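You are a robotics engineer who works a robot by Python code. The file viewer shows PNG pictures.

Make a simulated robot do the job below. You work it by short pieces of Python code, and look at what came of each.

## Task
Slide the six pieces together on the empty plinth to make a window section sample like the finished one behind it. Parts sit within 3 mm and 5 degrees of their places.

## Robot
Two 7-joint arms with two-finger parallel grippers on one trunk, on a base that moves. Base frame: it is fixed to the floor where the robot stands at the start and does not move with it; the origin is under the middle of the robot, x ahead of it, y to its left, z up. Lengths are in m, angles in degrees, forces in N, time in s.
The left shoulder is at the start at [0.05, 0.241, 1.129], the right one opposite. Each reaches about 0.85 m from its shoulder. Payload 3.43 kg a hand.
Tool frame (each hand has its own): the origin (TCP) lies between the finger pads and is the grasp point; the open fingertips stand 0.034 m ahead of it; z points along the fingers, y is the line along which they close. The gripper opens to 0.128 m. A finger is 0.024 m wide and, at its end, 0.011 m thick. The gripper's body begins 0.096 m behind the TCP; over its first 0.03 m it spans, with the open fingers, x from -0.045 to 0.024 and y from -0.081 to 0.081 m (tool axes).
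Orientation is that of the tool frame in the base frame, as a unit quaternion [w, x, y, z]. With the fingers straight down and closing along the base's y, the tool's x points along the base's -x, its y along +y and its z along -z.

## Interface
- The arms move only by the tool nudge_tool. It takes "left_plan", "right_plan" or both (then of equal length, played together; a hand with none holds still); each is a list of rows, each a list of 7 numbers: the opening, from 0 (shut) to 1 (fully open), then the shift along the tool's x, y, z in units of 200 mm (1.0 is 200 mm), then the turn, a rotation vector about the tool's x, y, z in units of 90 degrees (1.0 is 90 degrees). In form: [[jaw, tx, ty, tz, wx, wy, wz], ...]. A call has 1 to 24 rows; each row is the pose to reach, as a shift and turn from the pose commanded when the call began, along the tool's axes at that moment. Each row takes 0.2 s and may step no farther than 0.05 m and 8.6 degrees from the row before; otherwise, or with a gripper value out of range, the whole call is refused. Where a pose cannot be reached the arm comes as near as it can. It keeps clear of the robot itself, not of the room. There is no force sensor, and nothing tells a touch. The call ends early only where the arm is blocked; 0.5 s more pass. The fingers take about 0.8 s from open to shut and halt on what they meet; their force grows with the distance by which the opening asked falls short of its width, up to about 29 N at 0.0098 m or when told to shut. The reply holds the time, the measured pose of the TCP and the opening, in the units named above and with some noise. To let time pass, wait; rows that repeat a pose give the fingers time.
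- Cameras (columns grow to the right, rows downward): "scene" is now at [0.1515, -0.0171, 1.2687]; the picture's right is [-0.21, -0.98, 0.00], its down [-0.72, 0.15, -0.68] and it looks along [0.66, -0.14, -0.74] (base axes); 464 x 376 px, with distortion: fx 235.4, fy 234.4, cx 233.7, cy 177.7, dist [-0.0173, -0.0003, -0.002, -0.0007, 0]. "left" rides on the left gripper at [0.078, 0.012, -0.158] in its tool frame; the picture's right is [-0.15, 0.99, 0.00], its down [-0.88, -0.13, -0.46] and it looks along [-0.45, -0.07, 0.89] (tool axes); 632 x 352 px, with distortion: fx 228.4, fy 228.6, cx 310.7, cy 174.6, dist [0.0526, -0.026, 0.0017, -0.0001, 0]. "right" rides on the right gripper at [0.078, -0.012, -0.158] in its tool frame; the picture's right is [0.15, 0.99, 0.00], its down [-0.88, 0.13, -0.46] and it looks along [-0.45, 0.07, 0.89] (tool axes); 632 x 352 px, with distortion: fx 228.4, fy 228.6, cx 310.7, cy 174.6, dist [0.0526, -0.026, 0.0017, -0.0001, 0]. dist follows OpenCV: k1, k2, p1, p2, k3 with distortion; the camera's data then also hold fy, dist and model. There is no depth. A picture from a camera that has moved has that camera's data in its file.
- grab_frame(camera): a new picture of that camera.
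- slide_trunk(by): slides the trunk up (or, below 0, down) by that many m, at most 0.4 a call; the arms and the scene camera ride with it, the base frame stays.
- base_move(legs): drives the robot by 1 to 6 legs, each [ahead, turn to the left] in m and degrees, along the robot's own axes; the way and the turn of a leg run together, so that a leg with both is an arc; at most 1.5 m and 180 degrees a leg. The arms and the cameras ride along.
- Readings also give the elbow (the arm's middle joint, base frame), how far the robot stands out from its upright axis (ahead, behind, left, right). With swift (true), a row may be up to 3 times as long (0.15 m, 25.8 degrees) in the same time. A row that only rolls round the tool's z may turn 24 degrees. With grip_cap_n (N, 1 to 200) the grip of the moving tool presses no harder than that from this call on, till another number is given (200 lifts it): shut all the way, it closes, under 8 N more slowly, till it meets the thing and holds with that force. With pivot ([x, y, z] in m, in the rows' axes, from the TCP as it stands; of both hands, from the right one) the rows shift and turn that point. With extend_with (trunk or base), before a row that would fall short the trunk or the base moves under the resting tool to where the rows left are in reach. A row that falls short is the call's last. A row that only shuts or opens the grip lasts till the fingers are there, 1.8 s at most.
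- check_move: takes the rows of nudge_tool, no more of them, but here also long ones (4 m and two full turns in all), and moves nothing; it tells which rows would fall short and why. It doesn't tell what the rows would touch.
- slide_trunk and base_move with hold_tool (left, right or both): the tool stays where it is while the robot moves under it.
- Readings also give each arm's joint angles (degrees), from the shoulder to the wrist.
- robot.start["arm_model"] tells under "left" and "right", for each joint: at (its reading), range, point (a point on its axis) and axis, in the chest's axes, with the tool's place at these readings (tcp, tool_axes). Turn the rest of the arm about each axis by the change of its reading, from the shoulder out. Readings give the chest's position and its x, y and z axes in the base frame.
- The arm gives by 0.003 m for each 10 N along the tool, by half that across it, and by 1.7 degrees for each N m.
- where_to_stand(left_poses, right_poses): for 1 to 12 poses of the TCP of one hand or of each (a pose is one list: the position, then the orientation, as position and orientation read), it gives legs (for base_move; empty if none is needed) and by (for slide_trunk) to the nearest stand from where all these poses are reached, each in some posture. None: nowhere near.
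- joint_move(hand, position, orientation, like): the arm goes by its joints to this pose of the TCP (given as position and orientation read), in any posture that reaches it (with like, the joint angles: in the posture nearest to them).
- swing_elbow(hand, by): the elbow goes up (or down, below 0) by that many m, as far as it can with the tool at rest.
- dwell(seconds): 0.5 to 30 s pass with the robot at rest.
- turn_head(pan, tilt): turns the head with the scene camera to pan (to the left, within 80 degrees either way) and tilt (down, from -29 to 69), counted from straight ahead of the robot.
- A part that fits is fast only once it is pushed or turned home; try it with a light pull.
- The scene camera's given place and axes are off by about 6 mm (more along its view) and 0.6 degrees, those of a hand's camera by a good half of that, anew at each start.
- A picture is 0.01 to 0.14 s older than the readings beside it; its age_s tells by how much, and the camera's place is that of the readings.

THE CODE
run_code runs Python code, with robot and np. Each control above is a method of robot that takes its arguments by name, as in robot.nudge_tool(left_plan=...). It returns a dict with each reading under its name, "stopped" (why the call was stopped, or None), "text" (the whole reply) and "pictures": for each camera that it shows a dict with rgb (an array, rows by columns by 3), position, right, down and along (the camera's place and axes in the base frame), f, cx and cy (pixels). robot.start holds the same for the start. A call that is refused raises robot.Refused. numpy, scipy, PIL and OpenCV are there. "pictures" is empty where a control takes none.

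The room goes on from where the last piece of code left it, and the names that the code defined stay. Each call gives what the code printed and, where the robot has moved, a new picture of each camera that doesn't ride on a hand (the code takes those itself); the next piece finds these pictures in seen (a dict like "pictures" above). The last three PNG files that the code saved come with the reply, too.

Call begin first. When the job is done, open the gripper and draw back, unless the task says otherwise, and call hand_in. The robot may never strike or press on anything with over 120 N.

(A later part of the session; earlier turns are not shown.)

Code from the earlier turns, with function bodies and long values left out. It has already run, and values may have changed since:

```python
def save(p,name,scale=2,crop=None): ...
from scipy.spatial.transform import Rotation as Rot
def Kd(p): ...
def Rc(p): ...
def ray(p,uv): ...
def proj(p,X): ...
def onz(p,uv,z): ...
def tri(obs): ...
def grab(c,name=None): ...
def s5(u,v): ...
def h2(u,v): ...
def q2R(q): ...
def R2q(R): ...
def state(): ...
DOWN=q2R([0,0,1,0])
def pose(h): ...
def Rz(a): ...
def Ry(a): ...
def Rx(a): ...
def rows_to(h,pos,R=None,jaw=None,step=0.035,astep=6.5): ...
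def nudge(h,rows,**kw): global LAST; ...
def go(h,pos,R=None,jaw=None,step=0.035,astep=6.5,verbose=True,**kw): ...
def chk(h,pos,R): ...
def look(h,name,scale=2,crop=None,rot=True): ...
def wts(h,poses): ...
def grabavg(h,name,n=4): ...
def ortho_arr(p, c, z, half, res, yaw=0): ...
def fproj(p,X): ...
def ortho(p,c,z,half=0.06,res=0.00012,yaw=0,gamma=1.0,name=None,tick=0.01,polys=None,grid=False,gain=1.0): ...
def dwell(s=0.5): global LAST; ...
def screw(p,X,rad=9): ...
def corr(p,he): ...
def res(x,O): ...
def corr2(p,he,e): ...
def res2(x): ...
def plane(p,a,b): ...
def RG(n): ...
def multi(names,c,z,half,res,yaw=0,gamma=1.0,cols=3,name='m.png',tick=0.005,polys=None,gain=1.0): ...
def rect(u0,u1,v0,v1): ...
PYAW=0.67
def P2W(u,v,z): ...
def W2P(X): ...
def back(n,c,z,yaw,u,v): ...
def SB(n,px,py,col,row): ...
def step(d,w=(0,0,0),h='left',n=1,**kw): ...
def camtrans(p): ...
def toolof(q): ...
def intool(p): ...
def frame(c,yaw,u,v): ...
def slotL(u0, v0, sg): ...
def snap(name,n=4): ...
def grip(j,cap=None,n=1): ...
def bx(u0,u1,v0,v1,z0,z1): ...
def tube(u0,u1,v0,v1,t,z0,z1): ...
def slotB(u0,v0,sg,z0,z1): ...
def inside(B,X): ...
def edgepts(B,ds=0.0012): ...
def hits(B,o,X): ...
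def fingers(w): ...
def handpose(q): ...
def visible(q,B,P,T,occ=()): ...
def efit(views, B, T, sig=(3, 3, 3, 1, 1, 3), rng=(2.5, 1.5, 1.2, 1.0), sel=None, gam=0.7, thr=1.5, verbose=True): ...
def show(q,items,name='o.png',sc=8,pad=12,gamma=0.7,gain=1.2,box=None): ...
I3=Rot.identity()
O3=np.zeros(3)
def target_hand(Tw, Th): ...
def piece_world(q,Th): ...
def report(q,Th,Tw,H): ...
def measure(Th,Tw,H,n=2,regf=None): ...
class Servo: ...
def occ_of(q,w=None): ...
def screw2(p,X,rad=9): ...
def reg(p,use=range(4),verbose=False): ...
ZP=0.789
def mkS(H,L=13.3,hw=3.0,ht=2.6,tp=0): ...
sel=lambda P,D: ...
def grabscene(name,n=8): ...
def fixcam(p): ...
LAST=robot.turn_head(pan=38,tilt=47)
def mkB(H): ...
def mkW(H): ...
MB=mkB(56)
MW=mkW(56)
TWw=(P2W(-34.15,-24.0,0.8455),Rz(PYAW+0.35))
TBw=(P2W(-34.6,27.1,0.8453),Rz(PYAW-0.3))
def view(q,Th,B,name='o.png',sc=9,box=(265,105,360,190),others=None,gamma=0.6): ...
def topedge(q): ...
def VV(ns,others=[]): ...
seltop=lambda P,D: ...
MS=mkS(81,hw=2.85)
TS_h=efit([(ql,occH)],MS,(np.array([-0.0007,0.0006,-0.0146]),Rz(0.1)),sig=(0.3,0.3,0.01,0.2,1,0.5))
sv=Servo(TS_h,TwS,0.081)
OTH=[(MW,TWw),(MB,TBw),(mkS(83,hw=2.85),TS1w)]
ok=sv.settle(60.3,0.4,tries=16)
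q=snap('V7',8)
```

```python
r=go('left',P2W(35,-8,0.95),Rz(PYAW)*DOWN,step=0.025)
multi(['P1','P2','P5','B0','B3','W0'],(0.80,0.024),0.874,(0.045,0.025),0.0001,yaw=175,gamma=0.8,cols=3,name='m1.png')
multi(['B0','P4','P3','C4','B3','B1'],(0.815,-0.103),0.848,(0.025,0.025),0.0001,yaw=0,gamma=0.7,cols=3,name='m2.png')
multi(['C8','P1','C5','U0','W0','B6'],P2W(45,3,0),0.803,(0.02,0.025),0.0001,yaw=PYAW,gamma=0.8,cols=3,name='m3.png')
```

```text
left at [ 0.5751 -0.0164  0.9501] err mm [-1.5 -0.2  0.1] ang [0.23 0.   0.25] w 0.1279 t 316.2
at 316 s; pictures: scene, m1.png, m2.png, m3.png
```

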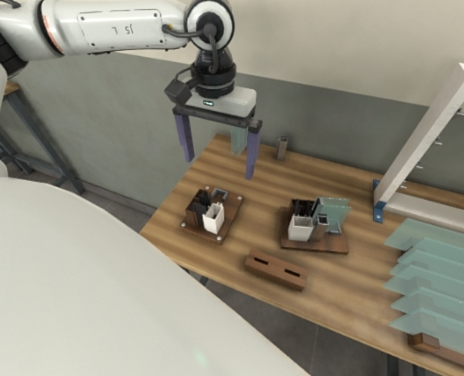

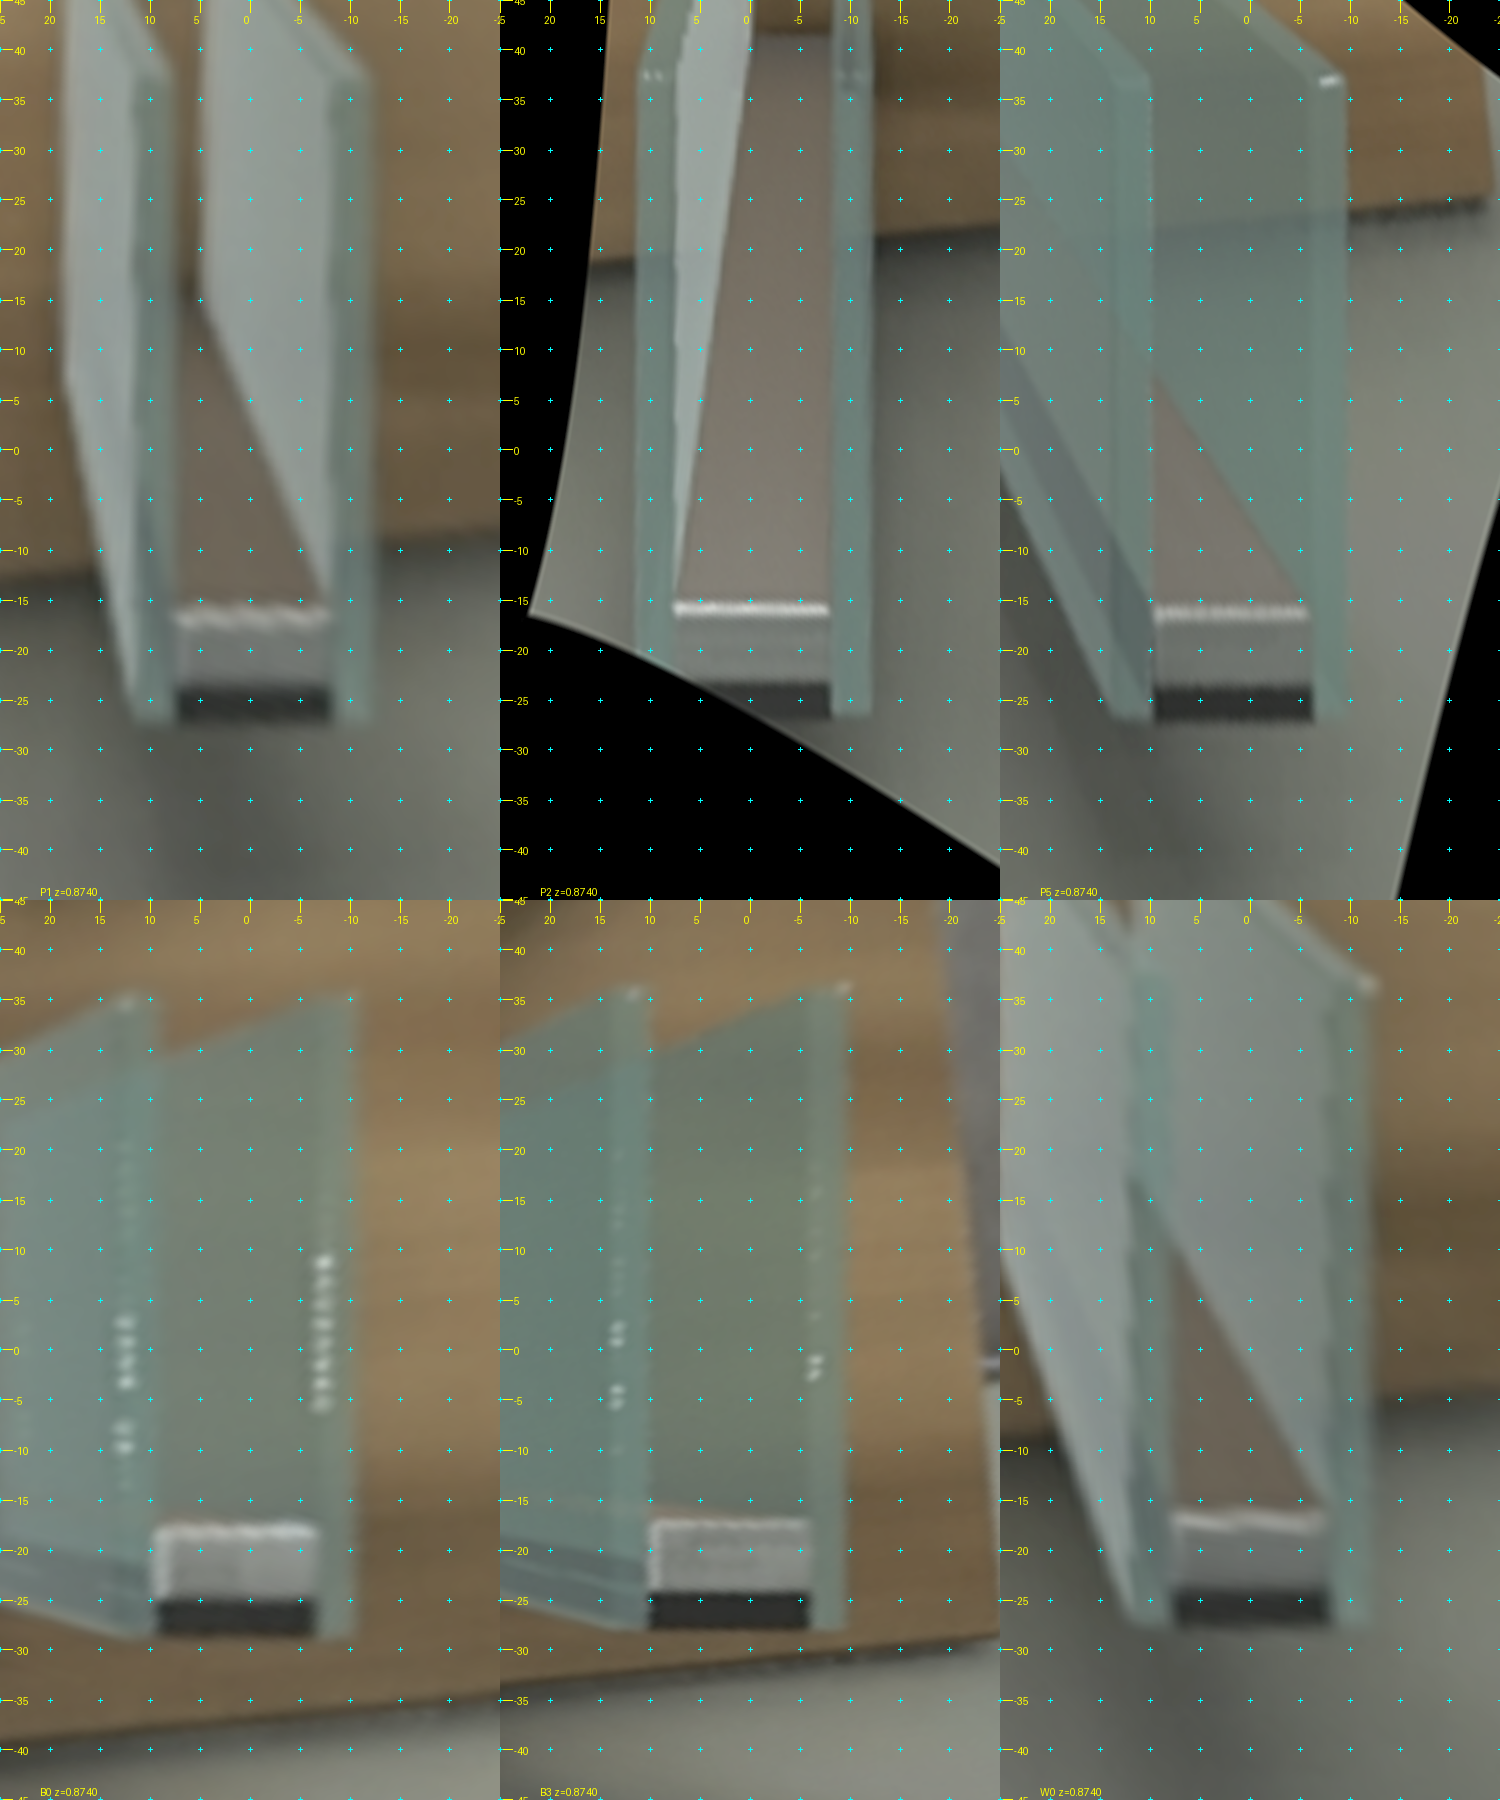

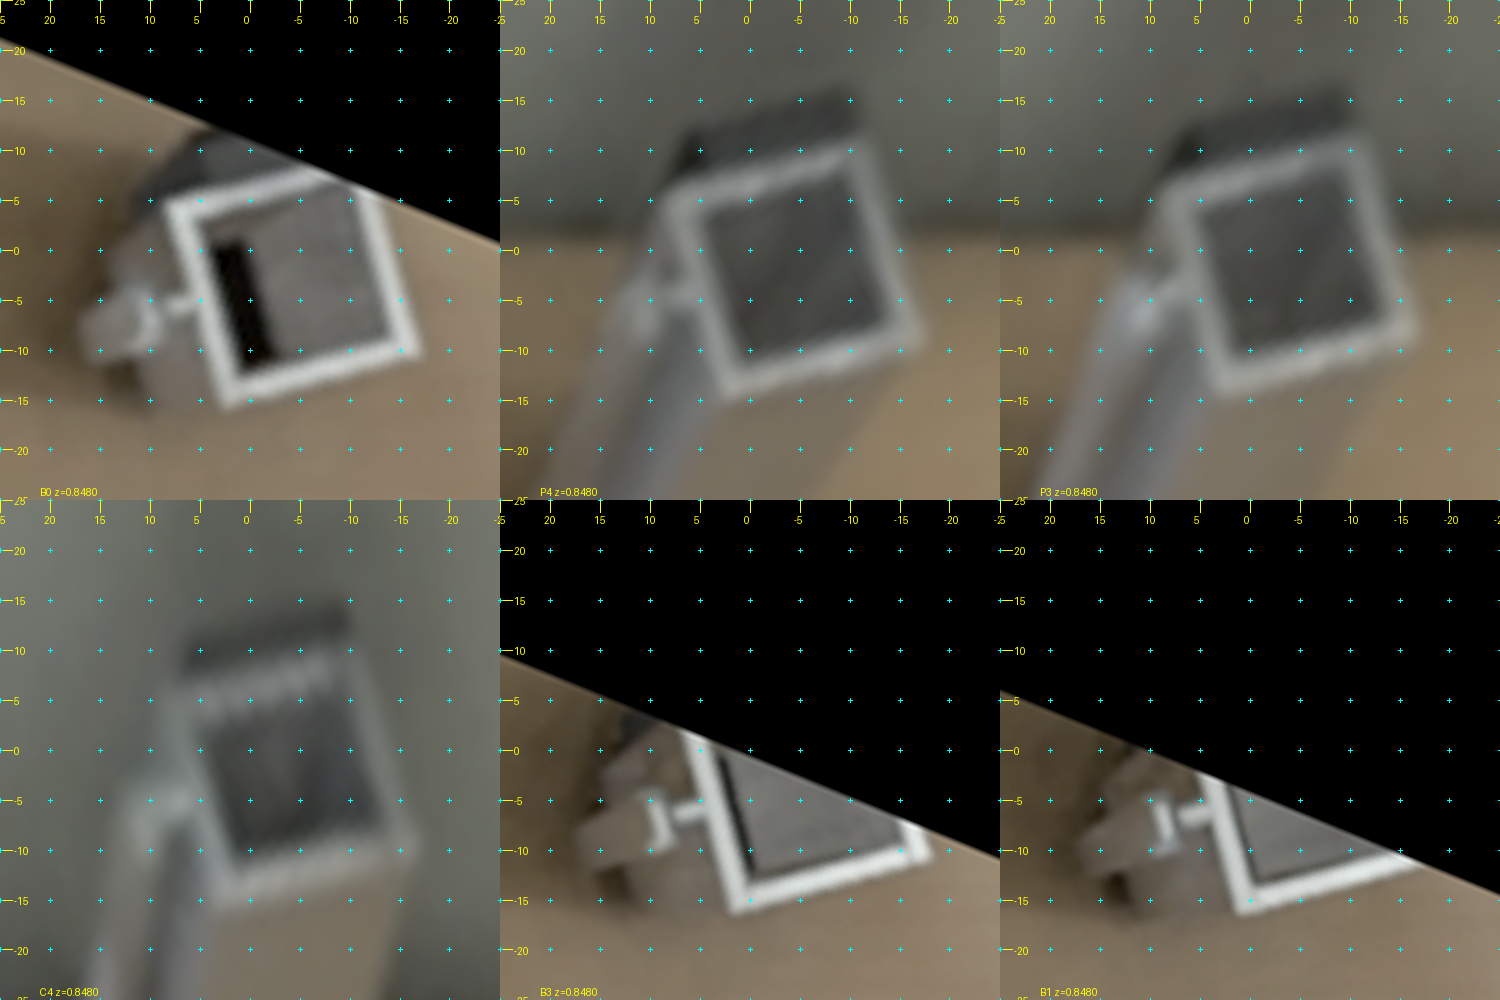

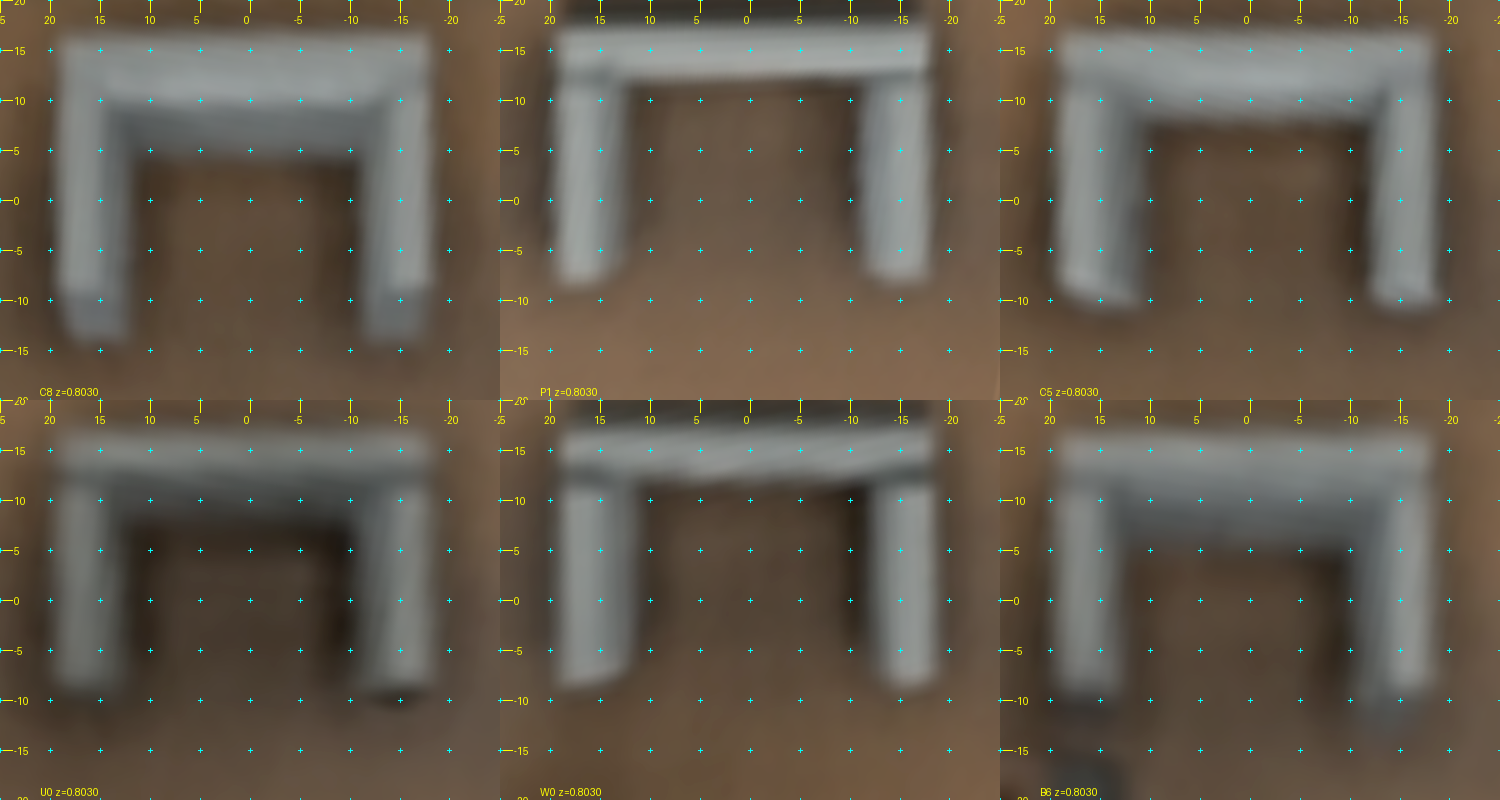

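```python
def mkG(H,L=32.6): return np.array([bx(-L,L,8,12,-H,0),bx(-L,L,-12,-8,-H,0),bx(-L,-L+12,-8,8,-H,0)])/1000
MG=mkG(97)
cG=frame((0.80,0.024),175,4.3,-0.3)
Vg=[(RG(n),[(fingers(w),handpose(RG(n)))]) for n,w in [('P1',.128),('P2',0),('P5',0),('P3',0),('P4',0),('B0',.054),('B3',.026),('W0',.064),('W2',.046),('T1',0)]]
for H in (95,97,99):
    TGt=efit(Vg,mkG(H),(np.array([*cG,0.871]),Rz(175)),sig=(2,2,2,0.1,0.1,1))
TGt=efit(Vg,MG,(np.array([*cG,0.871]),Rz(175)),sig=(2,2,2,0.1,0.1,1))
show(RG('P5'),[(MG,TGt,())],name='b.png',sc=4,gamma=0.8)
yg=TGt[1].as_euler('xyz',degrees=True)[2]
g=frame(TGt[0],yg,-2,0); RGt=Rz(yg-180)*Ry(-8)*DOWN
grip(0.36); dwell(0.5)
r=go('left',[0.68,0.02,0.95],RGt)
c=chk('left',[g[0]-0.004,g[1],0.876],RGt)
r=go('left',[g[0]-0.008,g[1],0.935],RGt); dwell()
q=snap('G0',6); save(q,'a.png',2); print(LAST['text'])
```

```text
fit t [796.31  24.6  871.43] rot [ -0.18   0.21 174.95] n 4434 med 0.2
fit t [796.22  24.63 871.99] rot [ -0.17   0.31 174.97] n 4414 med 0.2
fit t [796.19  24.64 872.18] rot [ -0.23   0.37 175.  ] n 4406 med 0.2
fit t [796.22  24.63 871.99] rot [ -0.17   0.31 174.97] n 4414 med 0.2
width 0.0479 [0.575, -0.0163, 0.9501]
left at [0.6799 0.0196 0.9492] err mm [-0.1 -0.4 -0.8] ang [-0.09 -0.04 -0.27] w 0.0459 t 321.6
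every row is in reach
left at [0.7906 0.0234 0.9394] err mm [ 0.4 -1.1  4.4] ang [-0.    0.08  0.2 ] w 0.0459 t 322.9
no screws
time: 323.4
left_position: [0.7906, 0.0238, 0.9396]
left_orientation: [0.071, 0.042, 0.997, -0.003]
left_width: 0.0459
left_joint angles: [100.9, 46.2, -101.6, 63.2, -85.3, 82.8, -153.4]
left_elbow: [0.4925, 0.1638, 1.1672]
right_position: [0.245, -0.6714, 1.0949]
right_orientation: [0.001, 0.131, 0.991, -0.001]
right_width: 0.1283
right_joint angles: [44.2, 103.2, -7.7, 120.7, -60.4, 115.5, -148.5]
right_elbow: [-0.0162, -0.7285, 1.1911]
trunk travel left (down, up): [-0.302, 0.099]
robot x, y, heading: [0.1077, -0.1991, -15.1]
stands out: [0.634, 0.28, 0.515, 0.611]
chest position: [0.1087, -0.2016, 1.1311]
chest axes: [[0.9661, -0.2583, 0.0], [0.2583, 0.9661, 0.0], [0.0, 0.0, 1.0]]
head pan, tilt: [38.0, 47.1]
at 323 s; pictures: scene, b.png, a.png
```

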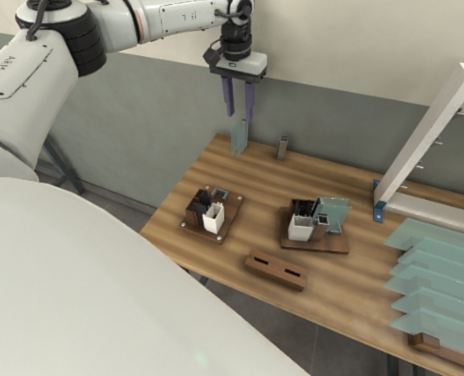

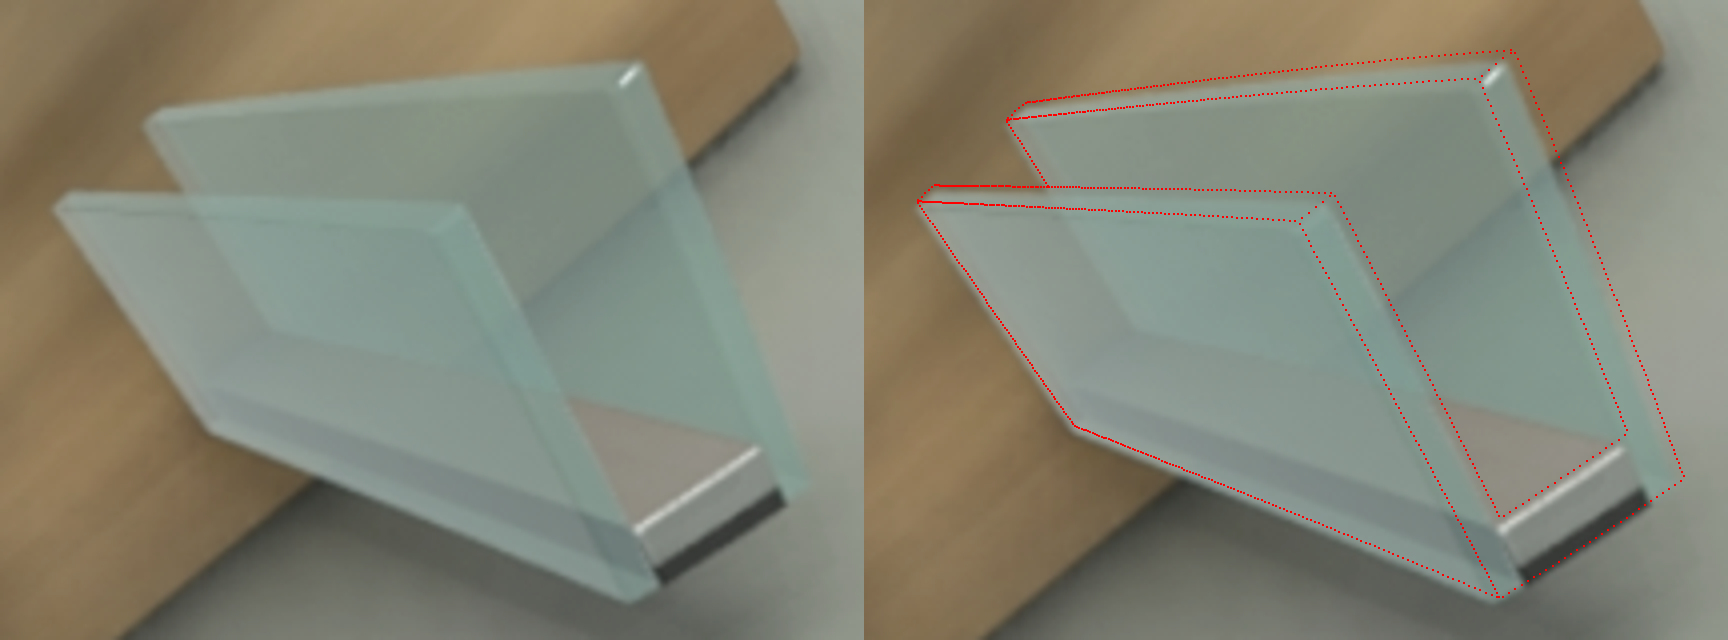

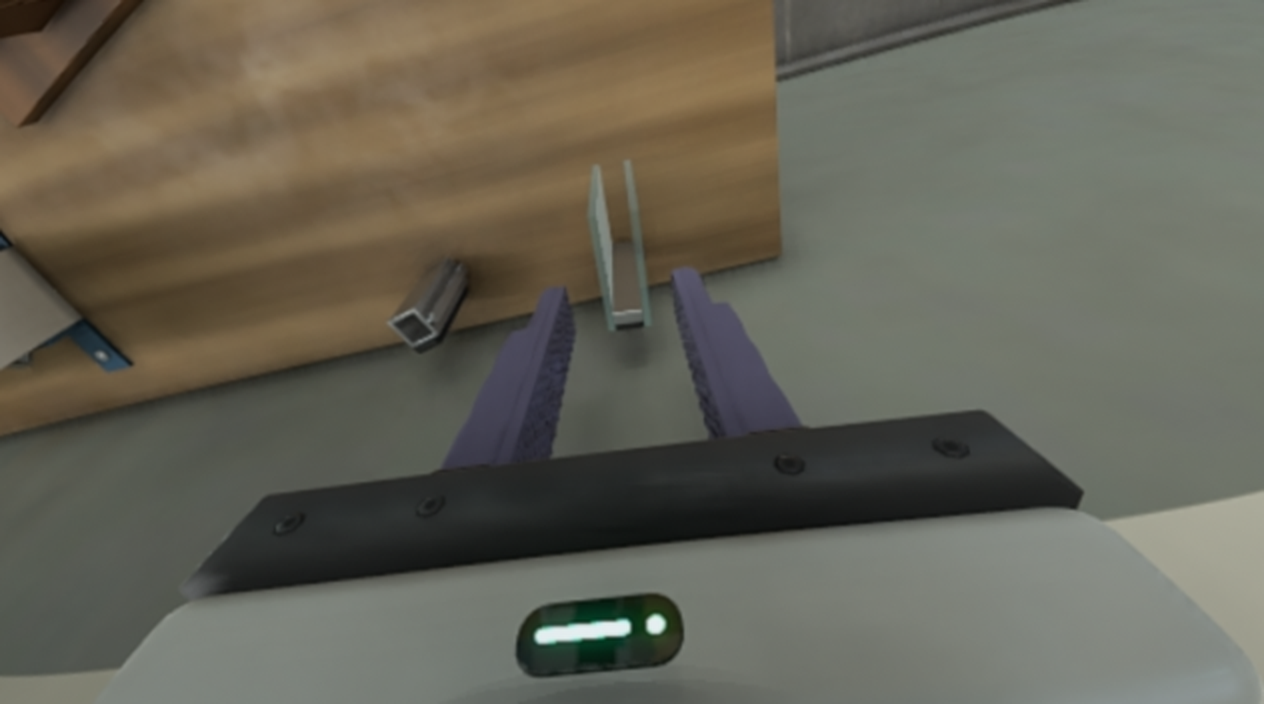

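```python
T_=efit([(q,occ_of(q))],MG,TGt,sig=(2,2,0.5,0.1,0.1,1)); print(toolof(q)[0])
r=go('left',[0.7955,0.0242,0.876],RGt,step=0.012); dwell()
q=snap('G1',6); T_=efit([(q,occ_of(q))],MG,TGt,sig=(2,2,0.5,0.1,0.1,1)); t,RH=handpose(q)
TG_g=(RH.inv().apply(T_[0]-t),RH.inv()*T_[1]); print('in hand',TG_g[0]*1000,TG_g[1].as_euler('xyz',degrees=True))
show(q,[(MG,T_,occ_of(q))],name='b.png',sc=6,gamma=0.8,pad=25)
```

```text
fit t [797.39  24.17 872.27] rot [ -0.09   0.32 174.84] n 600 med 0.1
[0.7912 0.0236 0.9391]
left at [0.797  0.0252 0.8713] err mm [ 1.5  1.  -4.7] ang [ 0.03 -0.04 -0.38] w 0.0459 t 324.9
no screws
fit t [796.66  24.85 872.26] rot [  0.16   0.51 174.87] n 608 med 0.11
in hand [ 0.2485  0.277  -1.3531] [   0.0658   -7.466  -179.808 ]
at 325 s; pictures: scene, b.png
```

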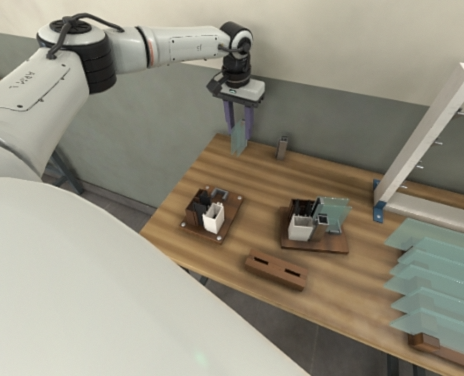

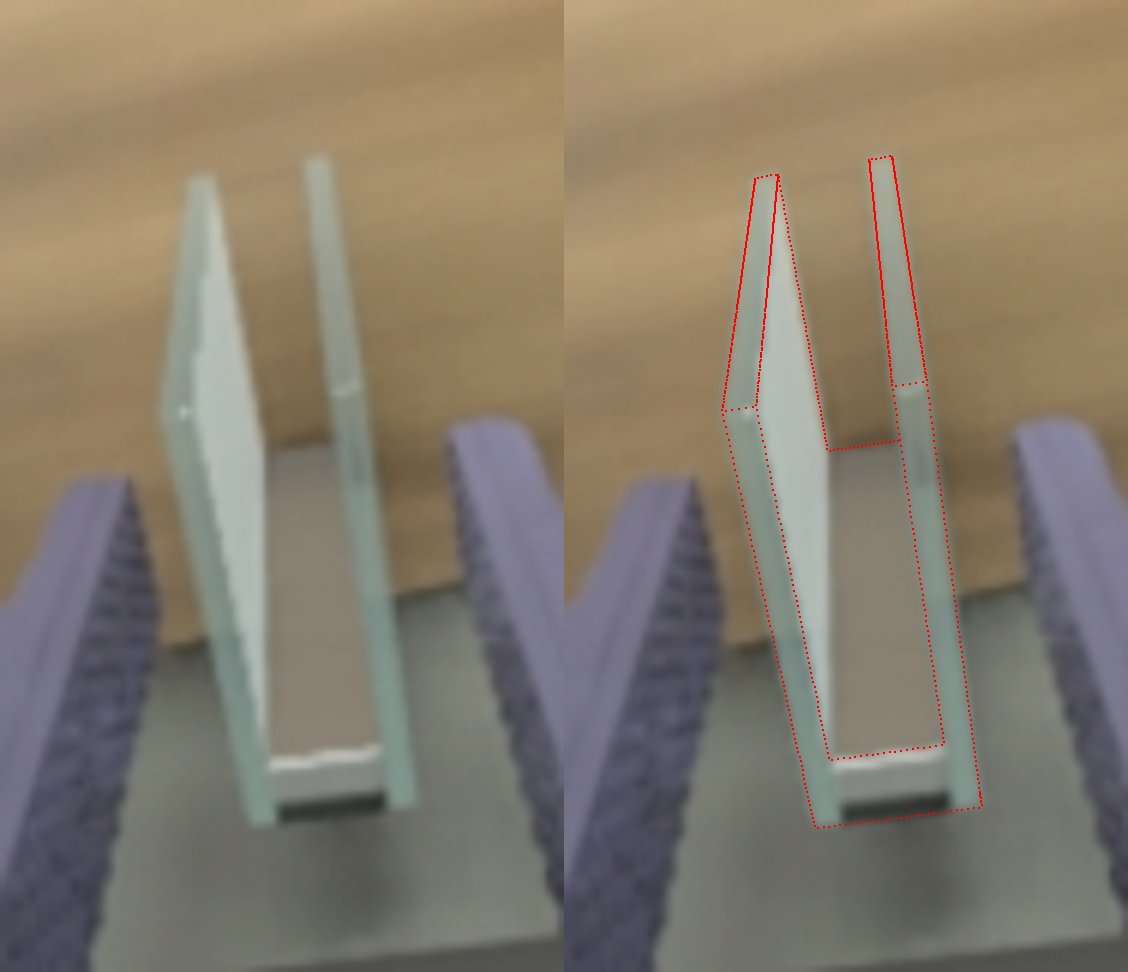

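```python
grip(0,12); dwell(1.0); print(LAST['left_width'])
step((-2,0,12),n=3); step((-20,0,15),n=3); dwell()
q=snap('G2',8); occH=[(fingers(0.024),(O3,I3))]
TG=efit([(intool(q),occH)],MG,TG_g,sig=(1,1,1,0.5,1,1)); print(LAST['left_width'],LAST['left_position'])
show(intool(q),[(MG,TG,occH)],name='b.png',sc=6,gamma=0.8,pad=25)
```

```text
width 0.0238 [0.7972, 0.0251, 0.8714]
0.0238
no screws
fit t [-0.04  0.43 -1.19] rot [  0.06  -7.27 179.96] n 560 med 0.1
0.0238 [0.7748, 0.0258, 0.8986]
at 331 s; pictures: scene, b.png
```

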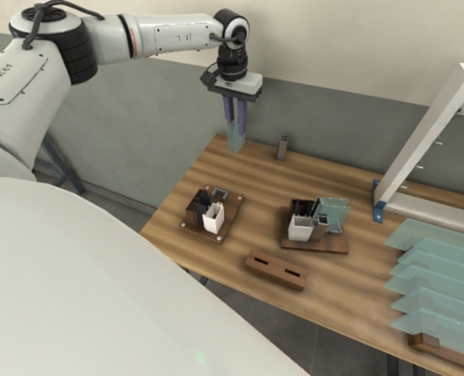

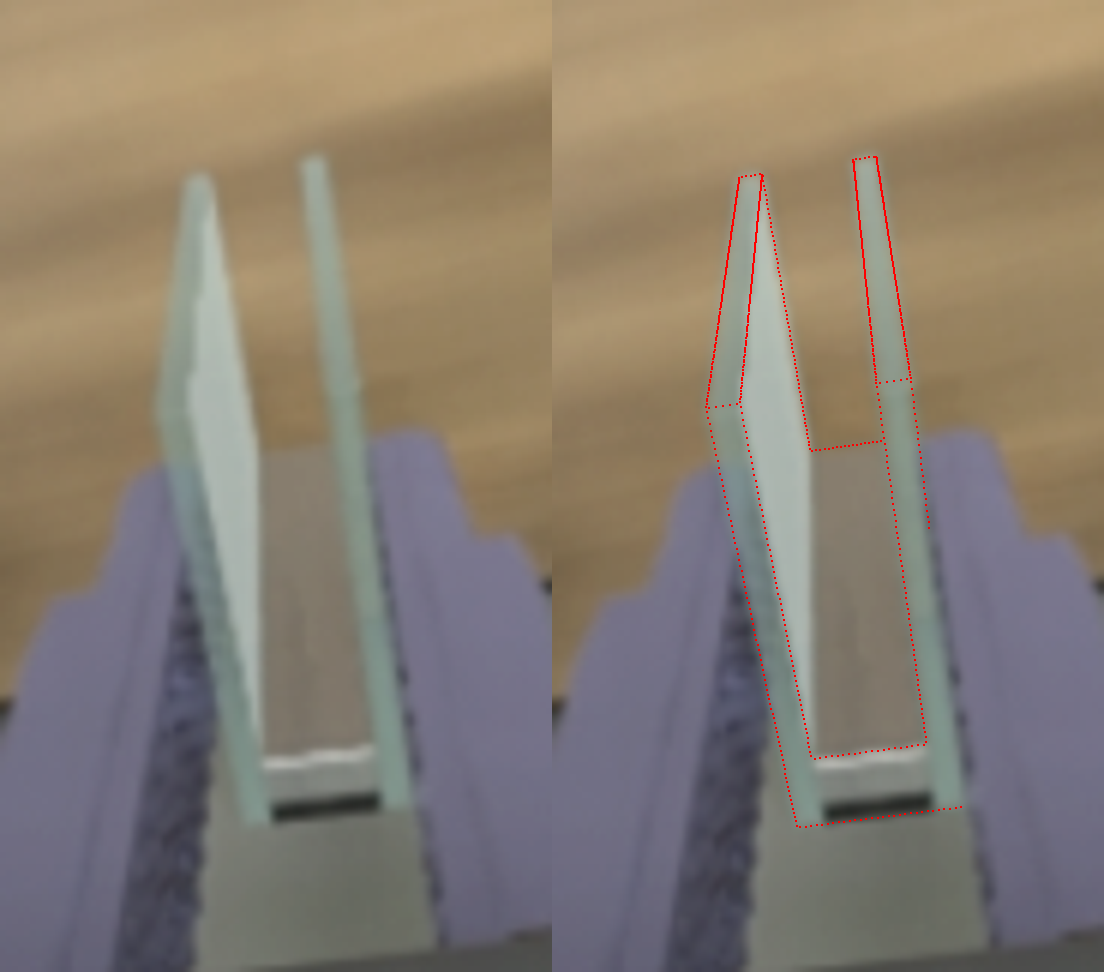

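```python
TG=efit([(intool(q),occH)],MG,(TG[0],Rot.from_euler('xyz',[0.06,-7.7,180],degrees=True)),sig=(1,1,1,0.3,0.01,1))
TwG=(P2W(23.3,3.5,ZP+0.097),Rz(PYAW))
P,R=target_hand(TwG,TG); print(P)
r=go('left',[0.72,0.02,0.99],RGt,step=0.02)
r=go('left',[0.65,0.0,1.0],Rz(90)*Ry(-8)*DOWN,step=0.02)
c=chk('left',P,R)
r=go('left',[0.61,-0.004,1.0],R,step=0.02)
r=go('left',P+[0.012,0,0.10],R,step=0.02); dwell()
q=snap('G3',6); report(q,TG,TwG,0.097); save(q,'a.png',2)
T_=efit([(intool(q),occH)],MG,TG,sig=(1,1,1,0.3,1,1)); print(LAST['left_joint angles'])
```

```text
fit t [ 0.33  0.41 -1.48] rot [  0.05  -7.7  179.95] n 557 med 0.11
[ 0.5653 -0.0044  0.8874]
left at [0.7194 0.0171 0.9926] err mm [-0.6 -2.9  2.6] ang [-0.23  0.21  0.3 ] w 0.0238 t 332.3
left at [0.6502 0.0023 0.9977] err mm [ 0.2  2.3 -2.3] ang [ 0.03 -0.25  0.14] w 0.0238 t 335.8
every row is in reach
left at [ 0.6117 -0.0049  1.0006] err mm [ 1.7 -0.9  0.6] ang [0.21 0.1  0.07] w 0.0238 t 338.9
left at [ 0.5756 -0.0049  0.9861] err mm [-1.7 -0.5 -1.3] ang [ 0.31  0.1  -0.05] w 0.0238 t 339.6
reg [2, 3] [0.2 0.1 0.1] [ 0.01 -0.05 -0.09] res px [-0.03 -0.04  0.02  0.03]
bottom err [10.05  0.67 98.6 ] top err [10.02  0.77 98.6 ] rot [-0.06 -0.02 -0.19]
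fit t [ 0.29  0.39 -1.27] rot [  -0.06   -7.71 -179.9 ] n 545 med 0.15
[117.4, 62.0, -107.5, 105.8, -69.3, 97.3, 58.5]
at 340 s; pictures: scene, a.png
```

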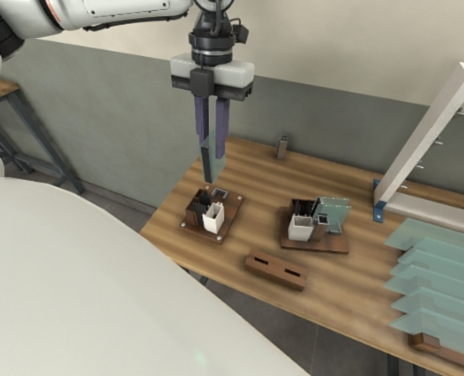

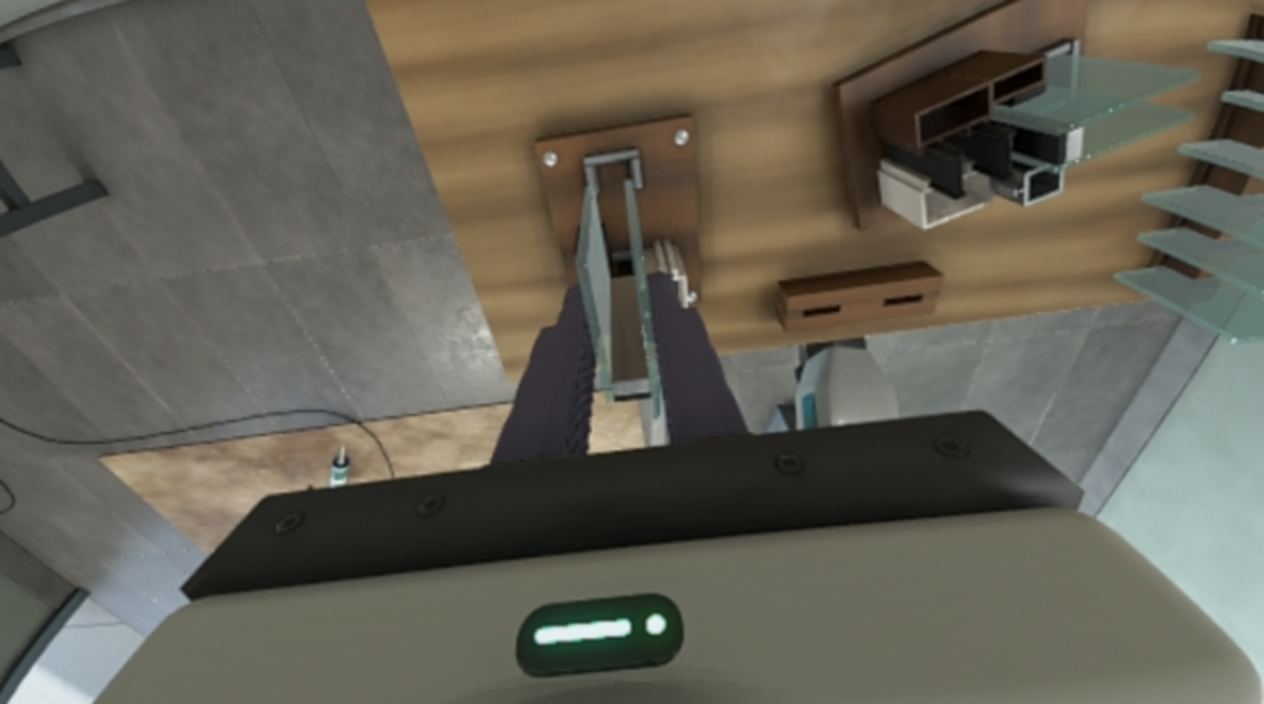

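```python
sv=Servo(TG,TwG,0.097)
sv.move((2,-3,75),w=-sv.r,n=3); sv.move((1.5,-3,62),n=2); sv.move((1,-3,45),n=3); sv.move((0.5,-2.5,28),n=3); sv.move((0,-0.8,20),n=2)
OTH=[(MW,TWw),(MB,TBw),(np.array([bx(36,61.6,-15.2,-9.2,0,13.5),bx(36,61.6,16.2,22.2,0,13.5),bx(56.4,61.6,-15.2,22.2,0,13.5),bx(-15.7,-9.9,-7,14,0,13)])/1000,(P2W(0,0,ZP),Rz(PYAW)))]
q=snap('G4',8); view(q,TG,MG,box=(260,65,365,205),sc=7,others=OTH,gamma=0.7)
```

```text
err [10.04  0.66 98.59] rot [-0.06 -0.02 -0.19] cmd~ [10.04  0.66 98.59] w 0.0238
  err [ 1.75 -2.36 76.39] rot [-0.14 -0.09 -0.17] cmd~ [ 1.87 -2.68 75.69] w 0.0238
  err [ 2.28 -3.15 63.14] rot [-0.13 -0.1  -0.21] cmd~ [ 1.76 -3.05 62.38] w 0.0238
  err [ 1.71 -3.08 46.36] rot [-0.15 -0.14 -0.28] cmd~ [ 1.18 -3.02 45.34] w 0.0238
  err [ 1.39 -2.43 28.94] rot [-0.19 -0.1  -0.27] cmd~ [ 0.68 -2.49 28.19] w 0.0238
  err [-0.36 -1.21 20.74] rot [-0.12 -0.29 -0.27] cmd~ [-0.06 -0.87 20.12] w 0.0238
reg [2, 3] [0.94 0.81 0.02] [ 0.14 -0.2  -0.2 ] res px [-0.04 -0.06  0.01  0.04]
at 347 s; pictures: scene, o.png
```

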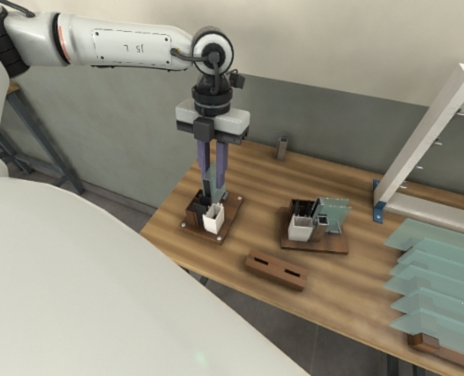

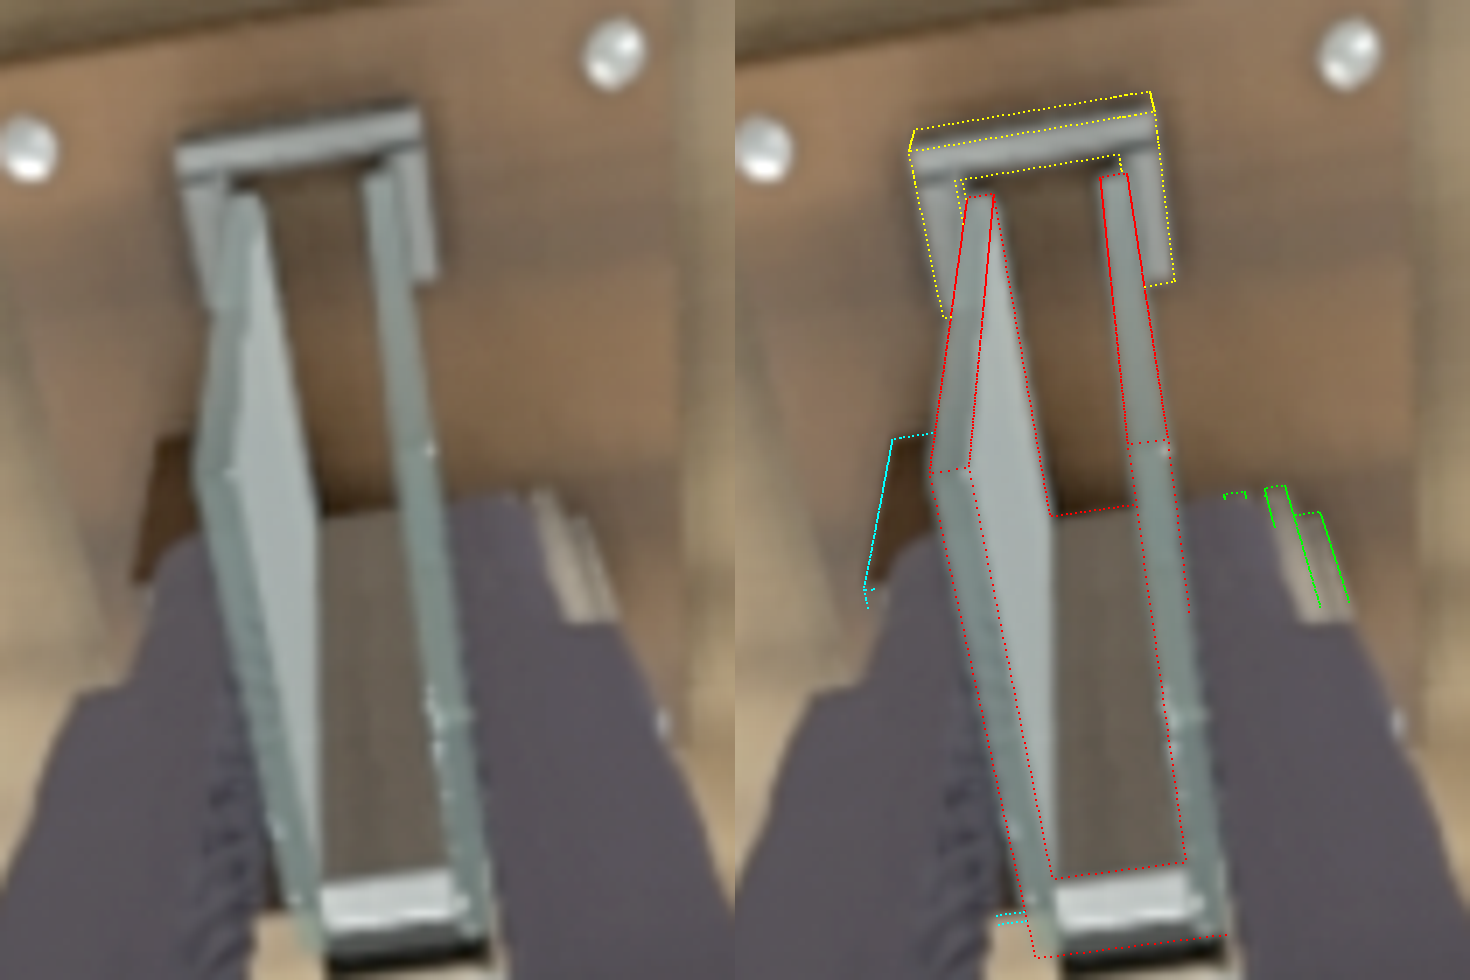

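```python
ok=sv.settle(16.5,0.55,tries=12); print(ok)
sv.move((0,0,7),learn=False,n=3)
T_=efit([(intool(sv.q),occH)],MG,TG,sig=(1,1,1,0.3,1,1)); report(sv.q,T_,TwG,0.097)
view(sv.q,TG,MG,box=(255,60,370,205),sc=6,others=OTH,gamma=0.7)
```

```text
err [ 0.3   0.55 17.89] rot [-0.21 -0.08 -0.25] cmd~ [ 0.12  0.13 17.02] w 0.0238
  err [-0.64  0.22 17.37] rot [-0.21 -0.09 -0.23] cmd~ [ 0.03 -0.02 17.37] w 0.0238
  err [-0.65  0.3  16.62] rot [-0.21 -0.08 -0.25] cmd~ [-0.12  0.07 16.62] w 0.0238
  err [-0.62  0.27 16.72] rot [-0.21 -0.08 -0.25] cmd~ [-0.17  0.08 17.14] w 0.0238
  err [-0.62  0.29 16.67] rot [-0.21 -0.09 -0.26] cmd~ [-0.26  0.07 16.55] w 0.0238
  err [-0.52  0.29 17.36] rot [-0.2  -0.1  -0.24] cmd~ [-0.1   0.16 17.25] w 0.0238
True
  err [-0.38 -0.16  7.11] rot [ 0.03 -0.09 -0.3 ] cmd~ [0. 0. 7.] w 0.0238
fit t [ 0.38  0.34 -0.67] rot [ -0.01  -7.5  179.99] n 554 med 0.14
bottom err [-0.65 -0.18  7.91] top err [-0.46 -0.15  7.91] rot [-0.02  0.11 -0.26]
at 354 s; pictures: scene, o.png
```

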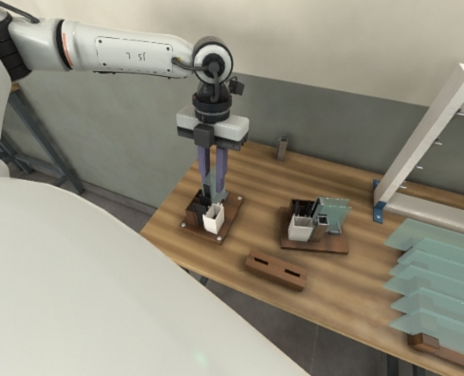

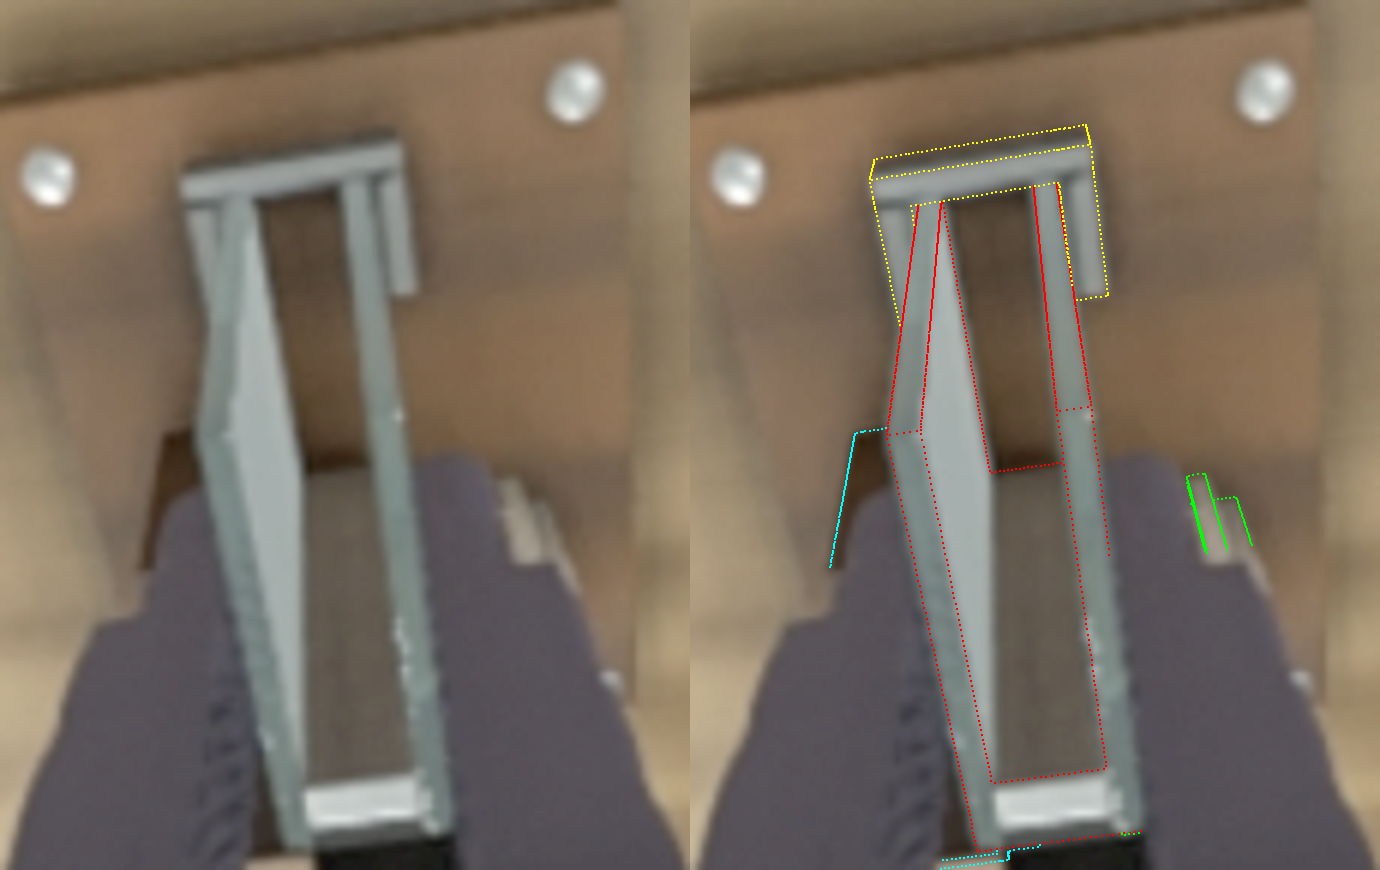

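```python
for z in (2,-1.2):
    sv.move((0.2,0,z),learn=False,n=2)
T_=efit([(intool(sv.q),occH)],MG,TG,sig=(1,1,1,0.3,1,1)); report(sv.q,T_,TwG,0.097)
grip(0.32); dwell()
q=snap('G5',6); o5=occ_of(q)
step((0,0,55),n=5); dwell()
q=snap('G6',6); o6=occ_of(q)
TGw=efit([(RG('G5'),o5+OTH),(RG('G6'),o6+OTH)],MG,TwG,sig=(1,1,2,0.5,0.5,1)); print(W2P(TGw[0]))
show(q,[(MG,TGw,o6+OTH)],sc=7,pad=30)
```

```text
err [ 0.07 -0.51  1.85] rot [-0.22 -0.05 -0.21] cmd~ [0.2 0.  2. ] w 0.0238
  err [ 0.05 -0.52  0.13] rot [ 0.    0.19 -0.24] cmd~ [ 0.2  0.  -1.2] w 0.0238
fit t [ 0.42  0.4  -0.24] rot [   0.     -7.19 -179.89] n 529 med 0.12
bottom err [-0.73 -0.55  1.38] top err [ 0.44 -0.52  1.38] rot [-0.02  0.69 -0.09]
width 0.0405 [0.566, -0.0056, 0.8862]
reg [2, 3] [0.67 1.16 0.46] [ 0.18 -0.1  -0.24] res px [-0.07 -0.05  0.04  0.04]
reg [2, 3] [0.56 0.56 0.27] [ 0.12 -0.12 -0.15] res px [-0.06 -0.04  0.04  0.04]
fit t [565.58  -5.72 887.83] rot [0.11 0.58 0.76] n 1076 med 0.14
[24.1457  2.5852  0.8878]
at 360 s; pictures: scene, o.png
```

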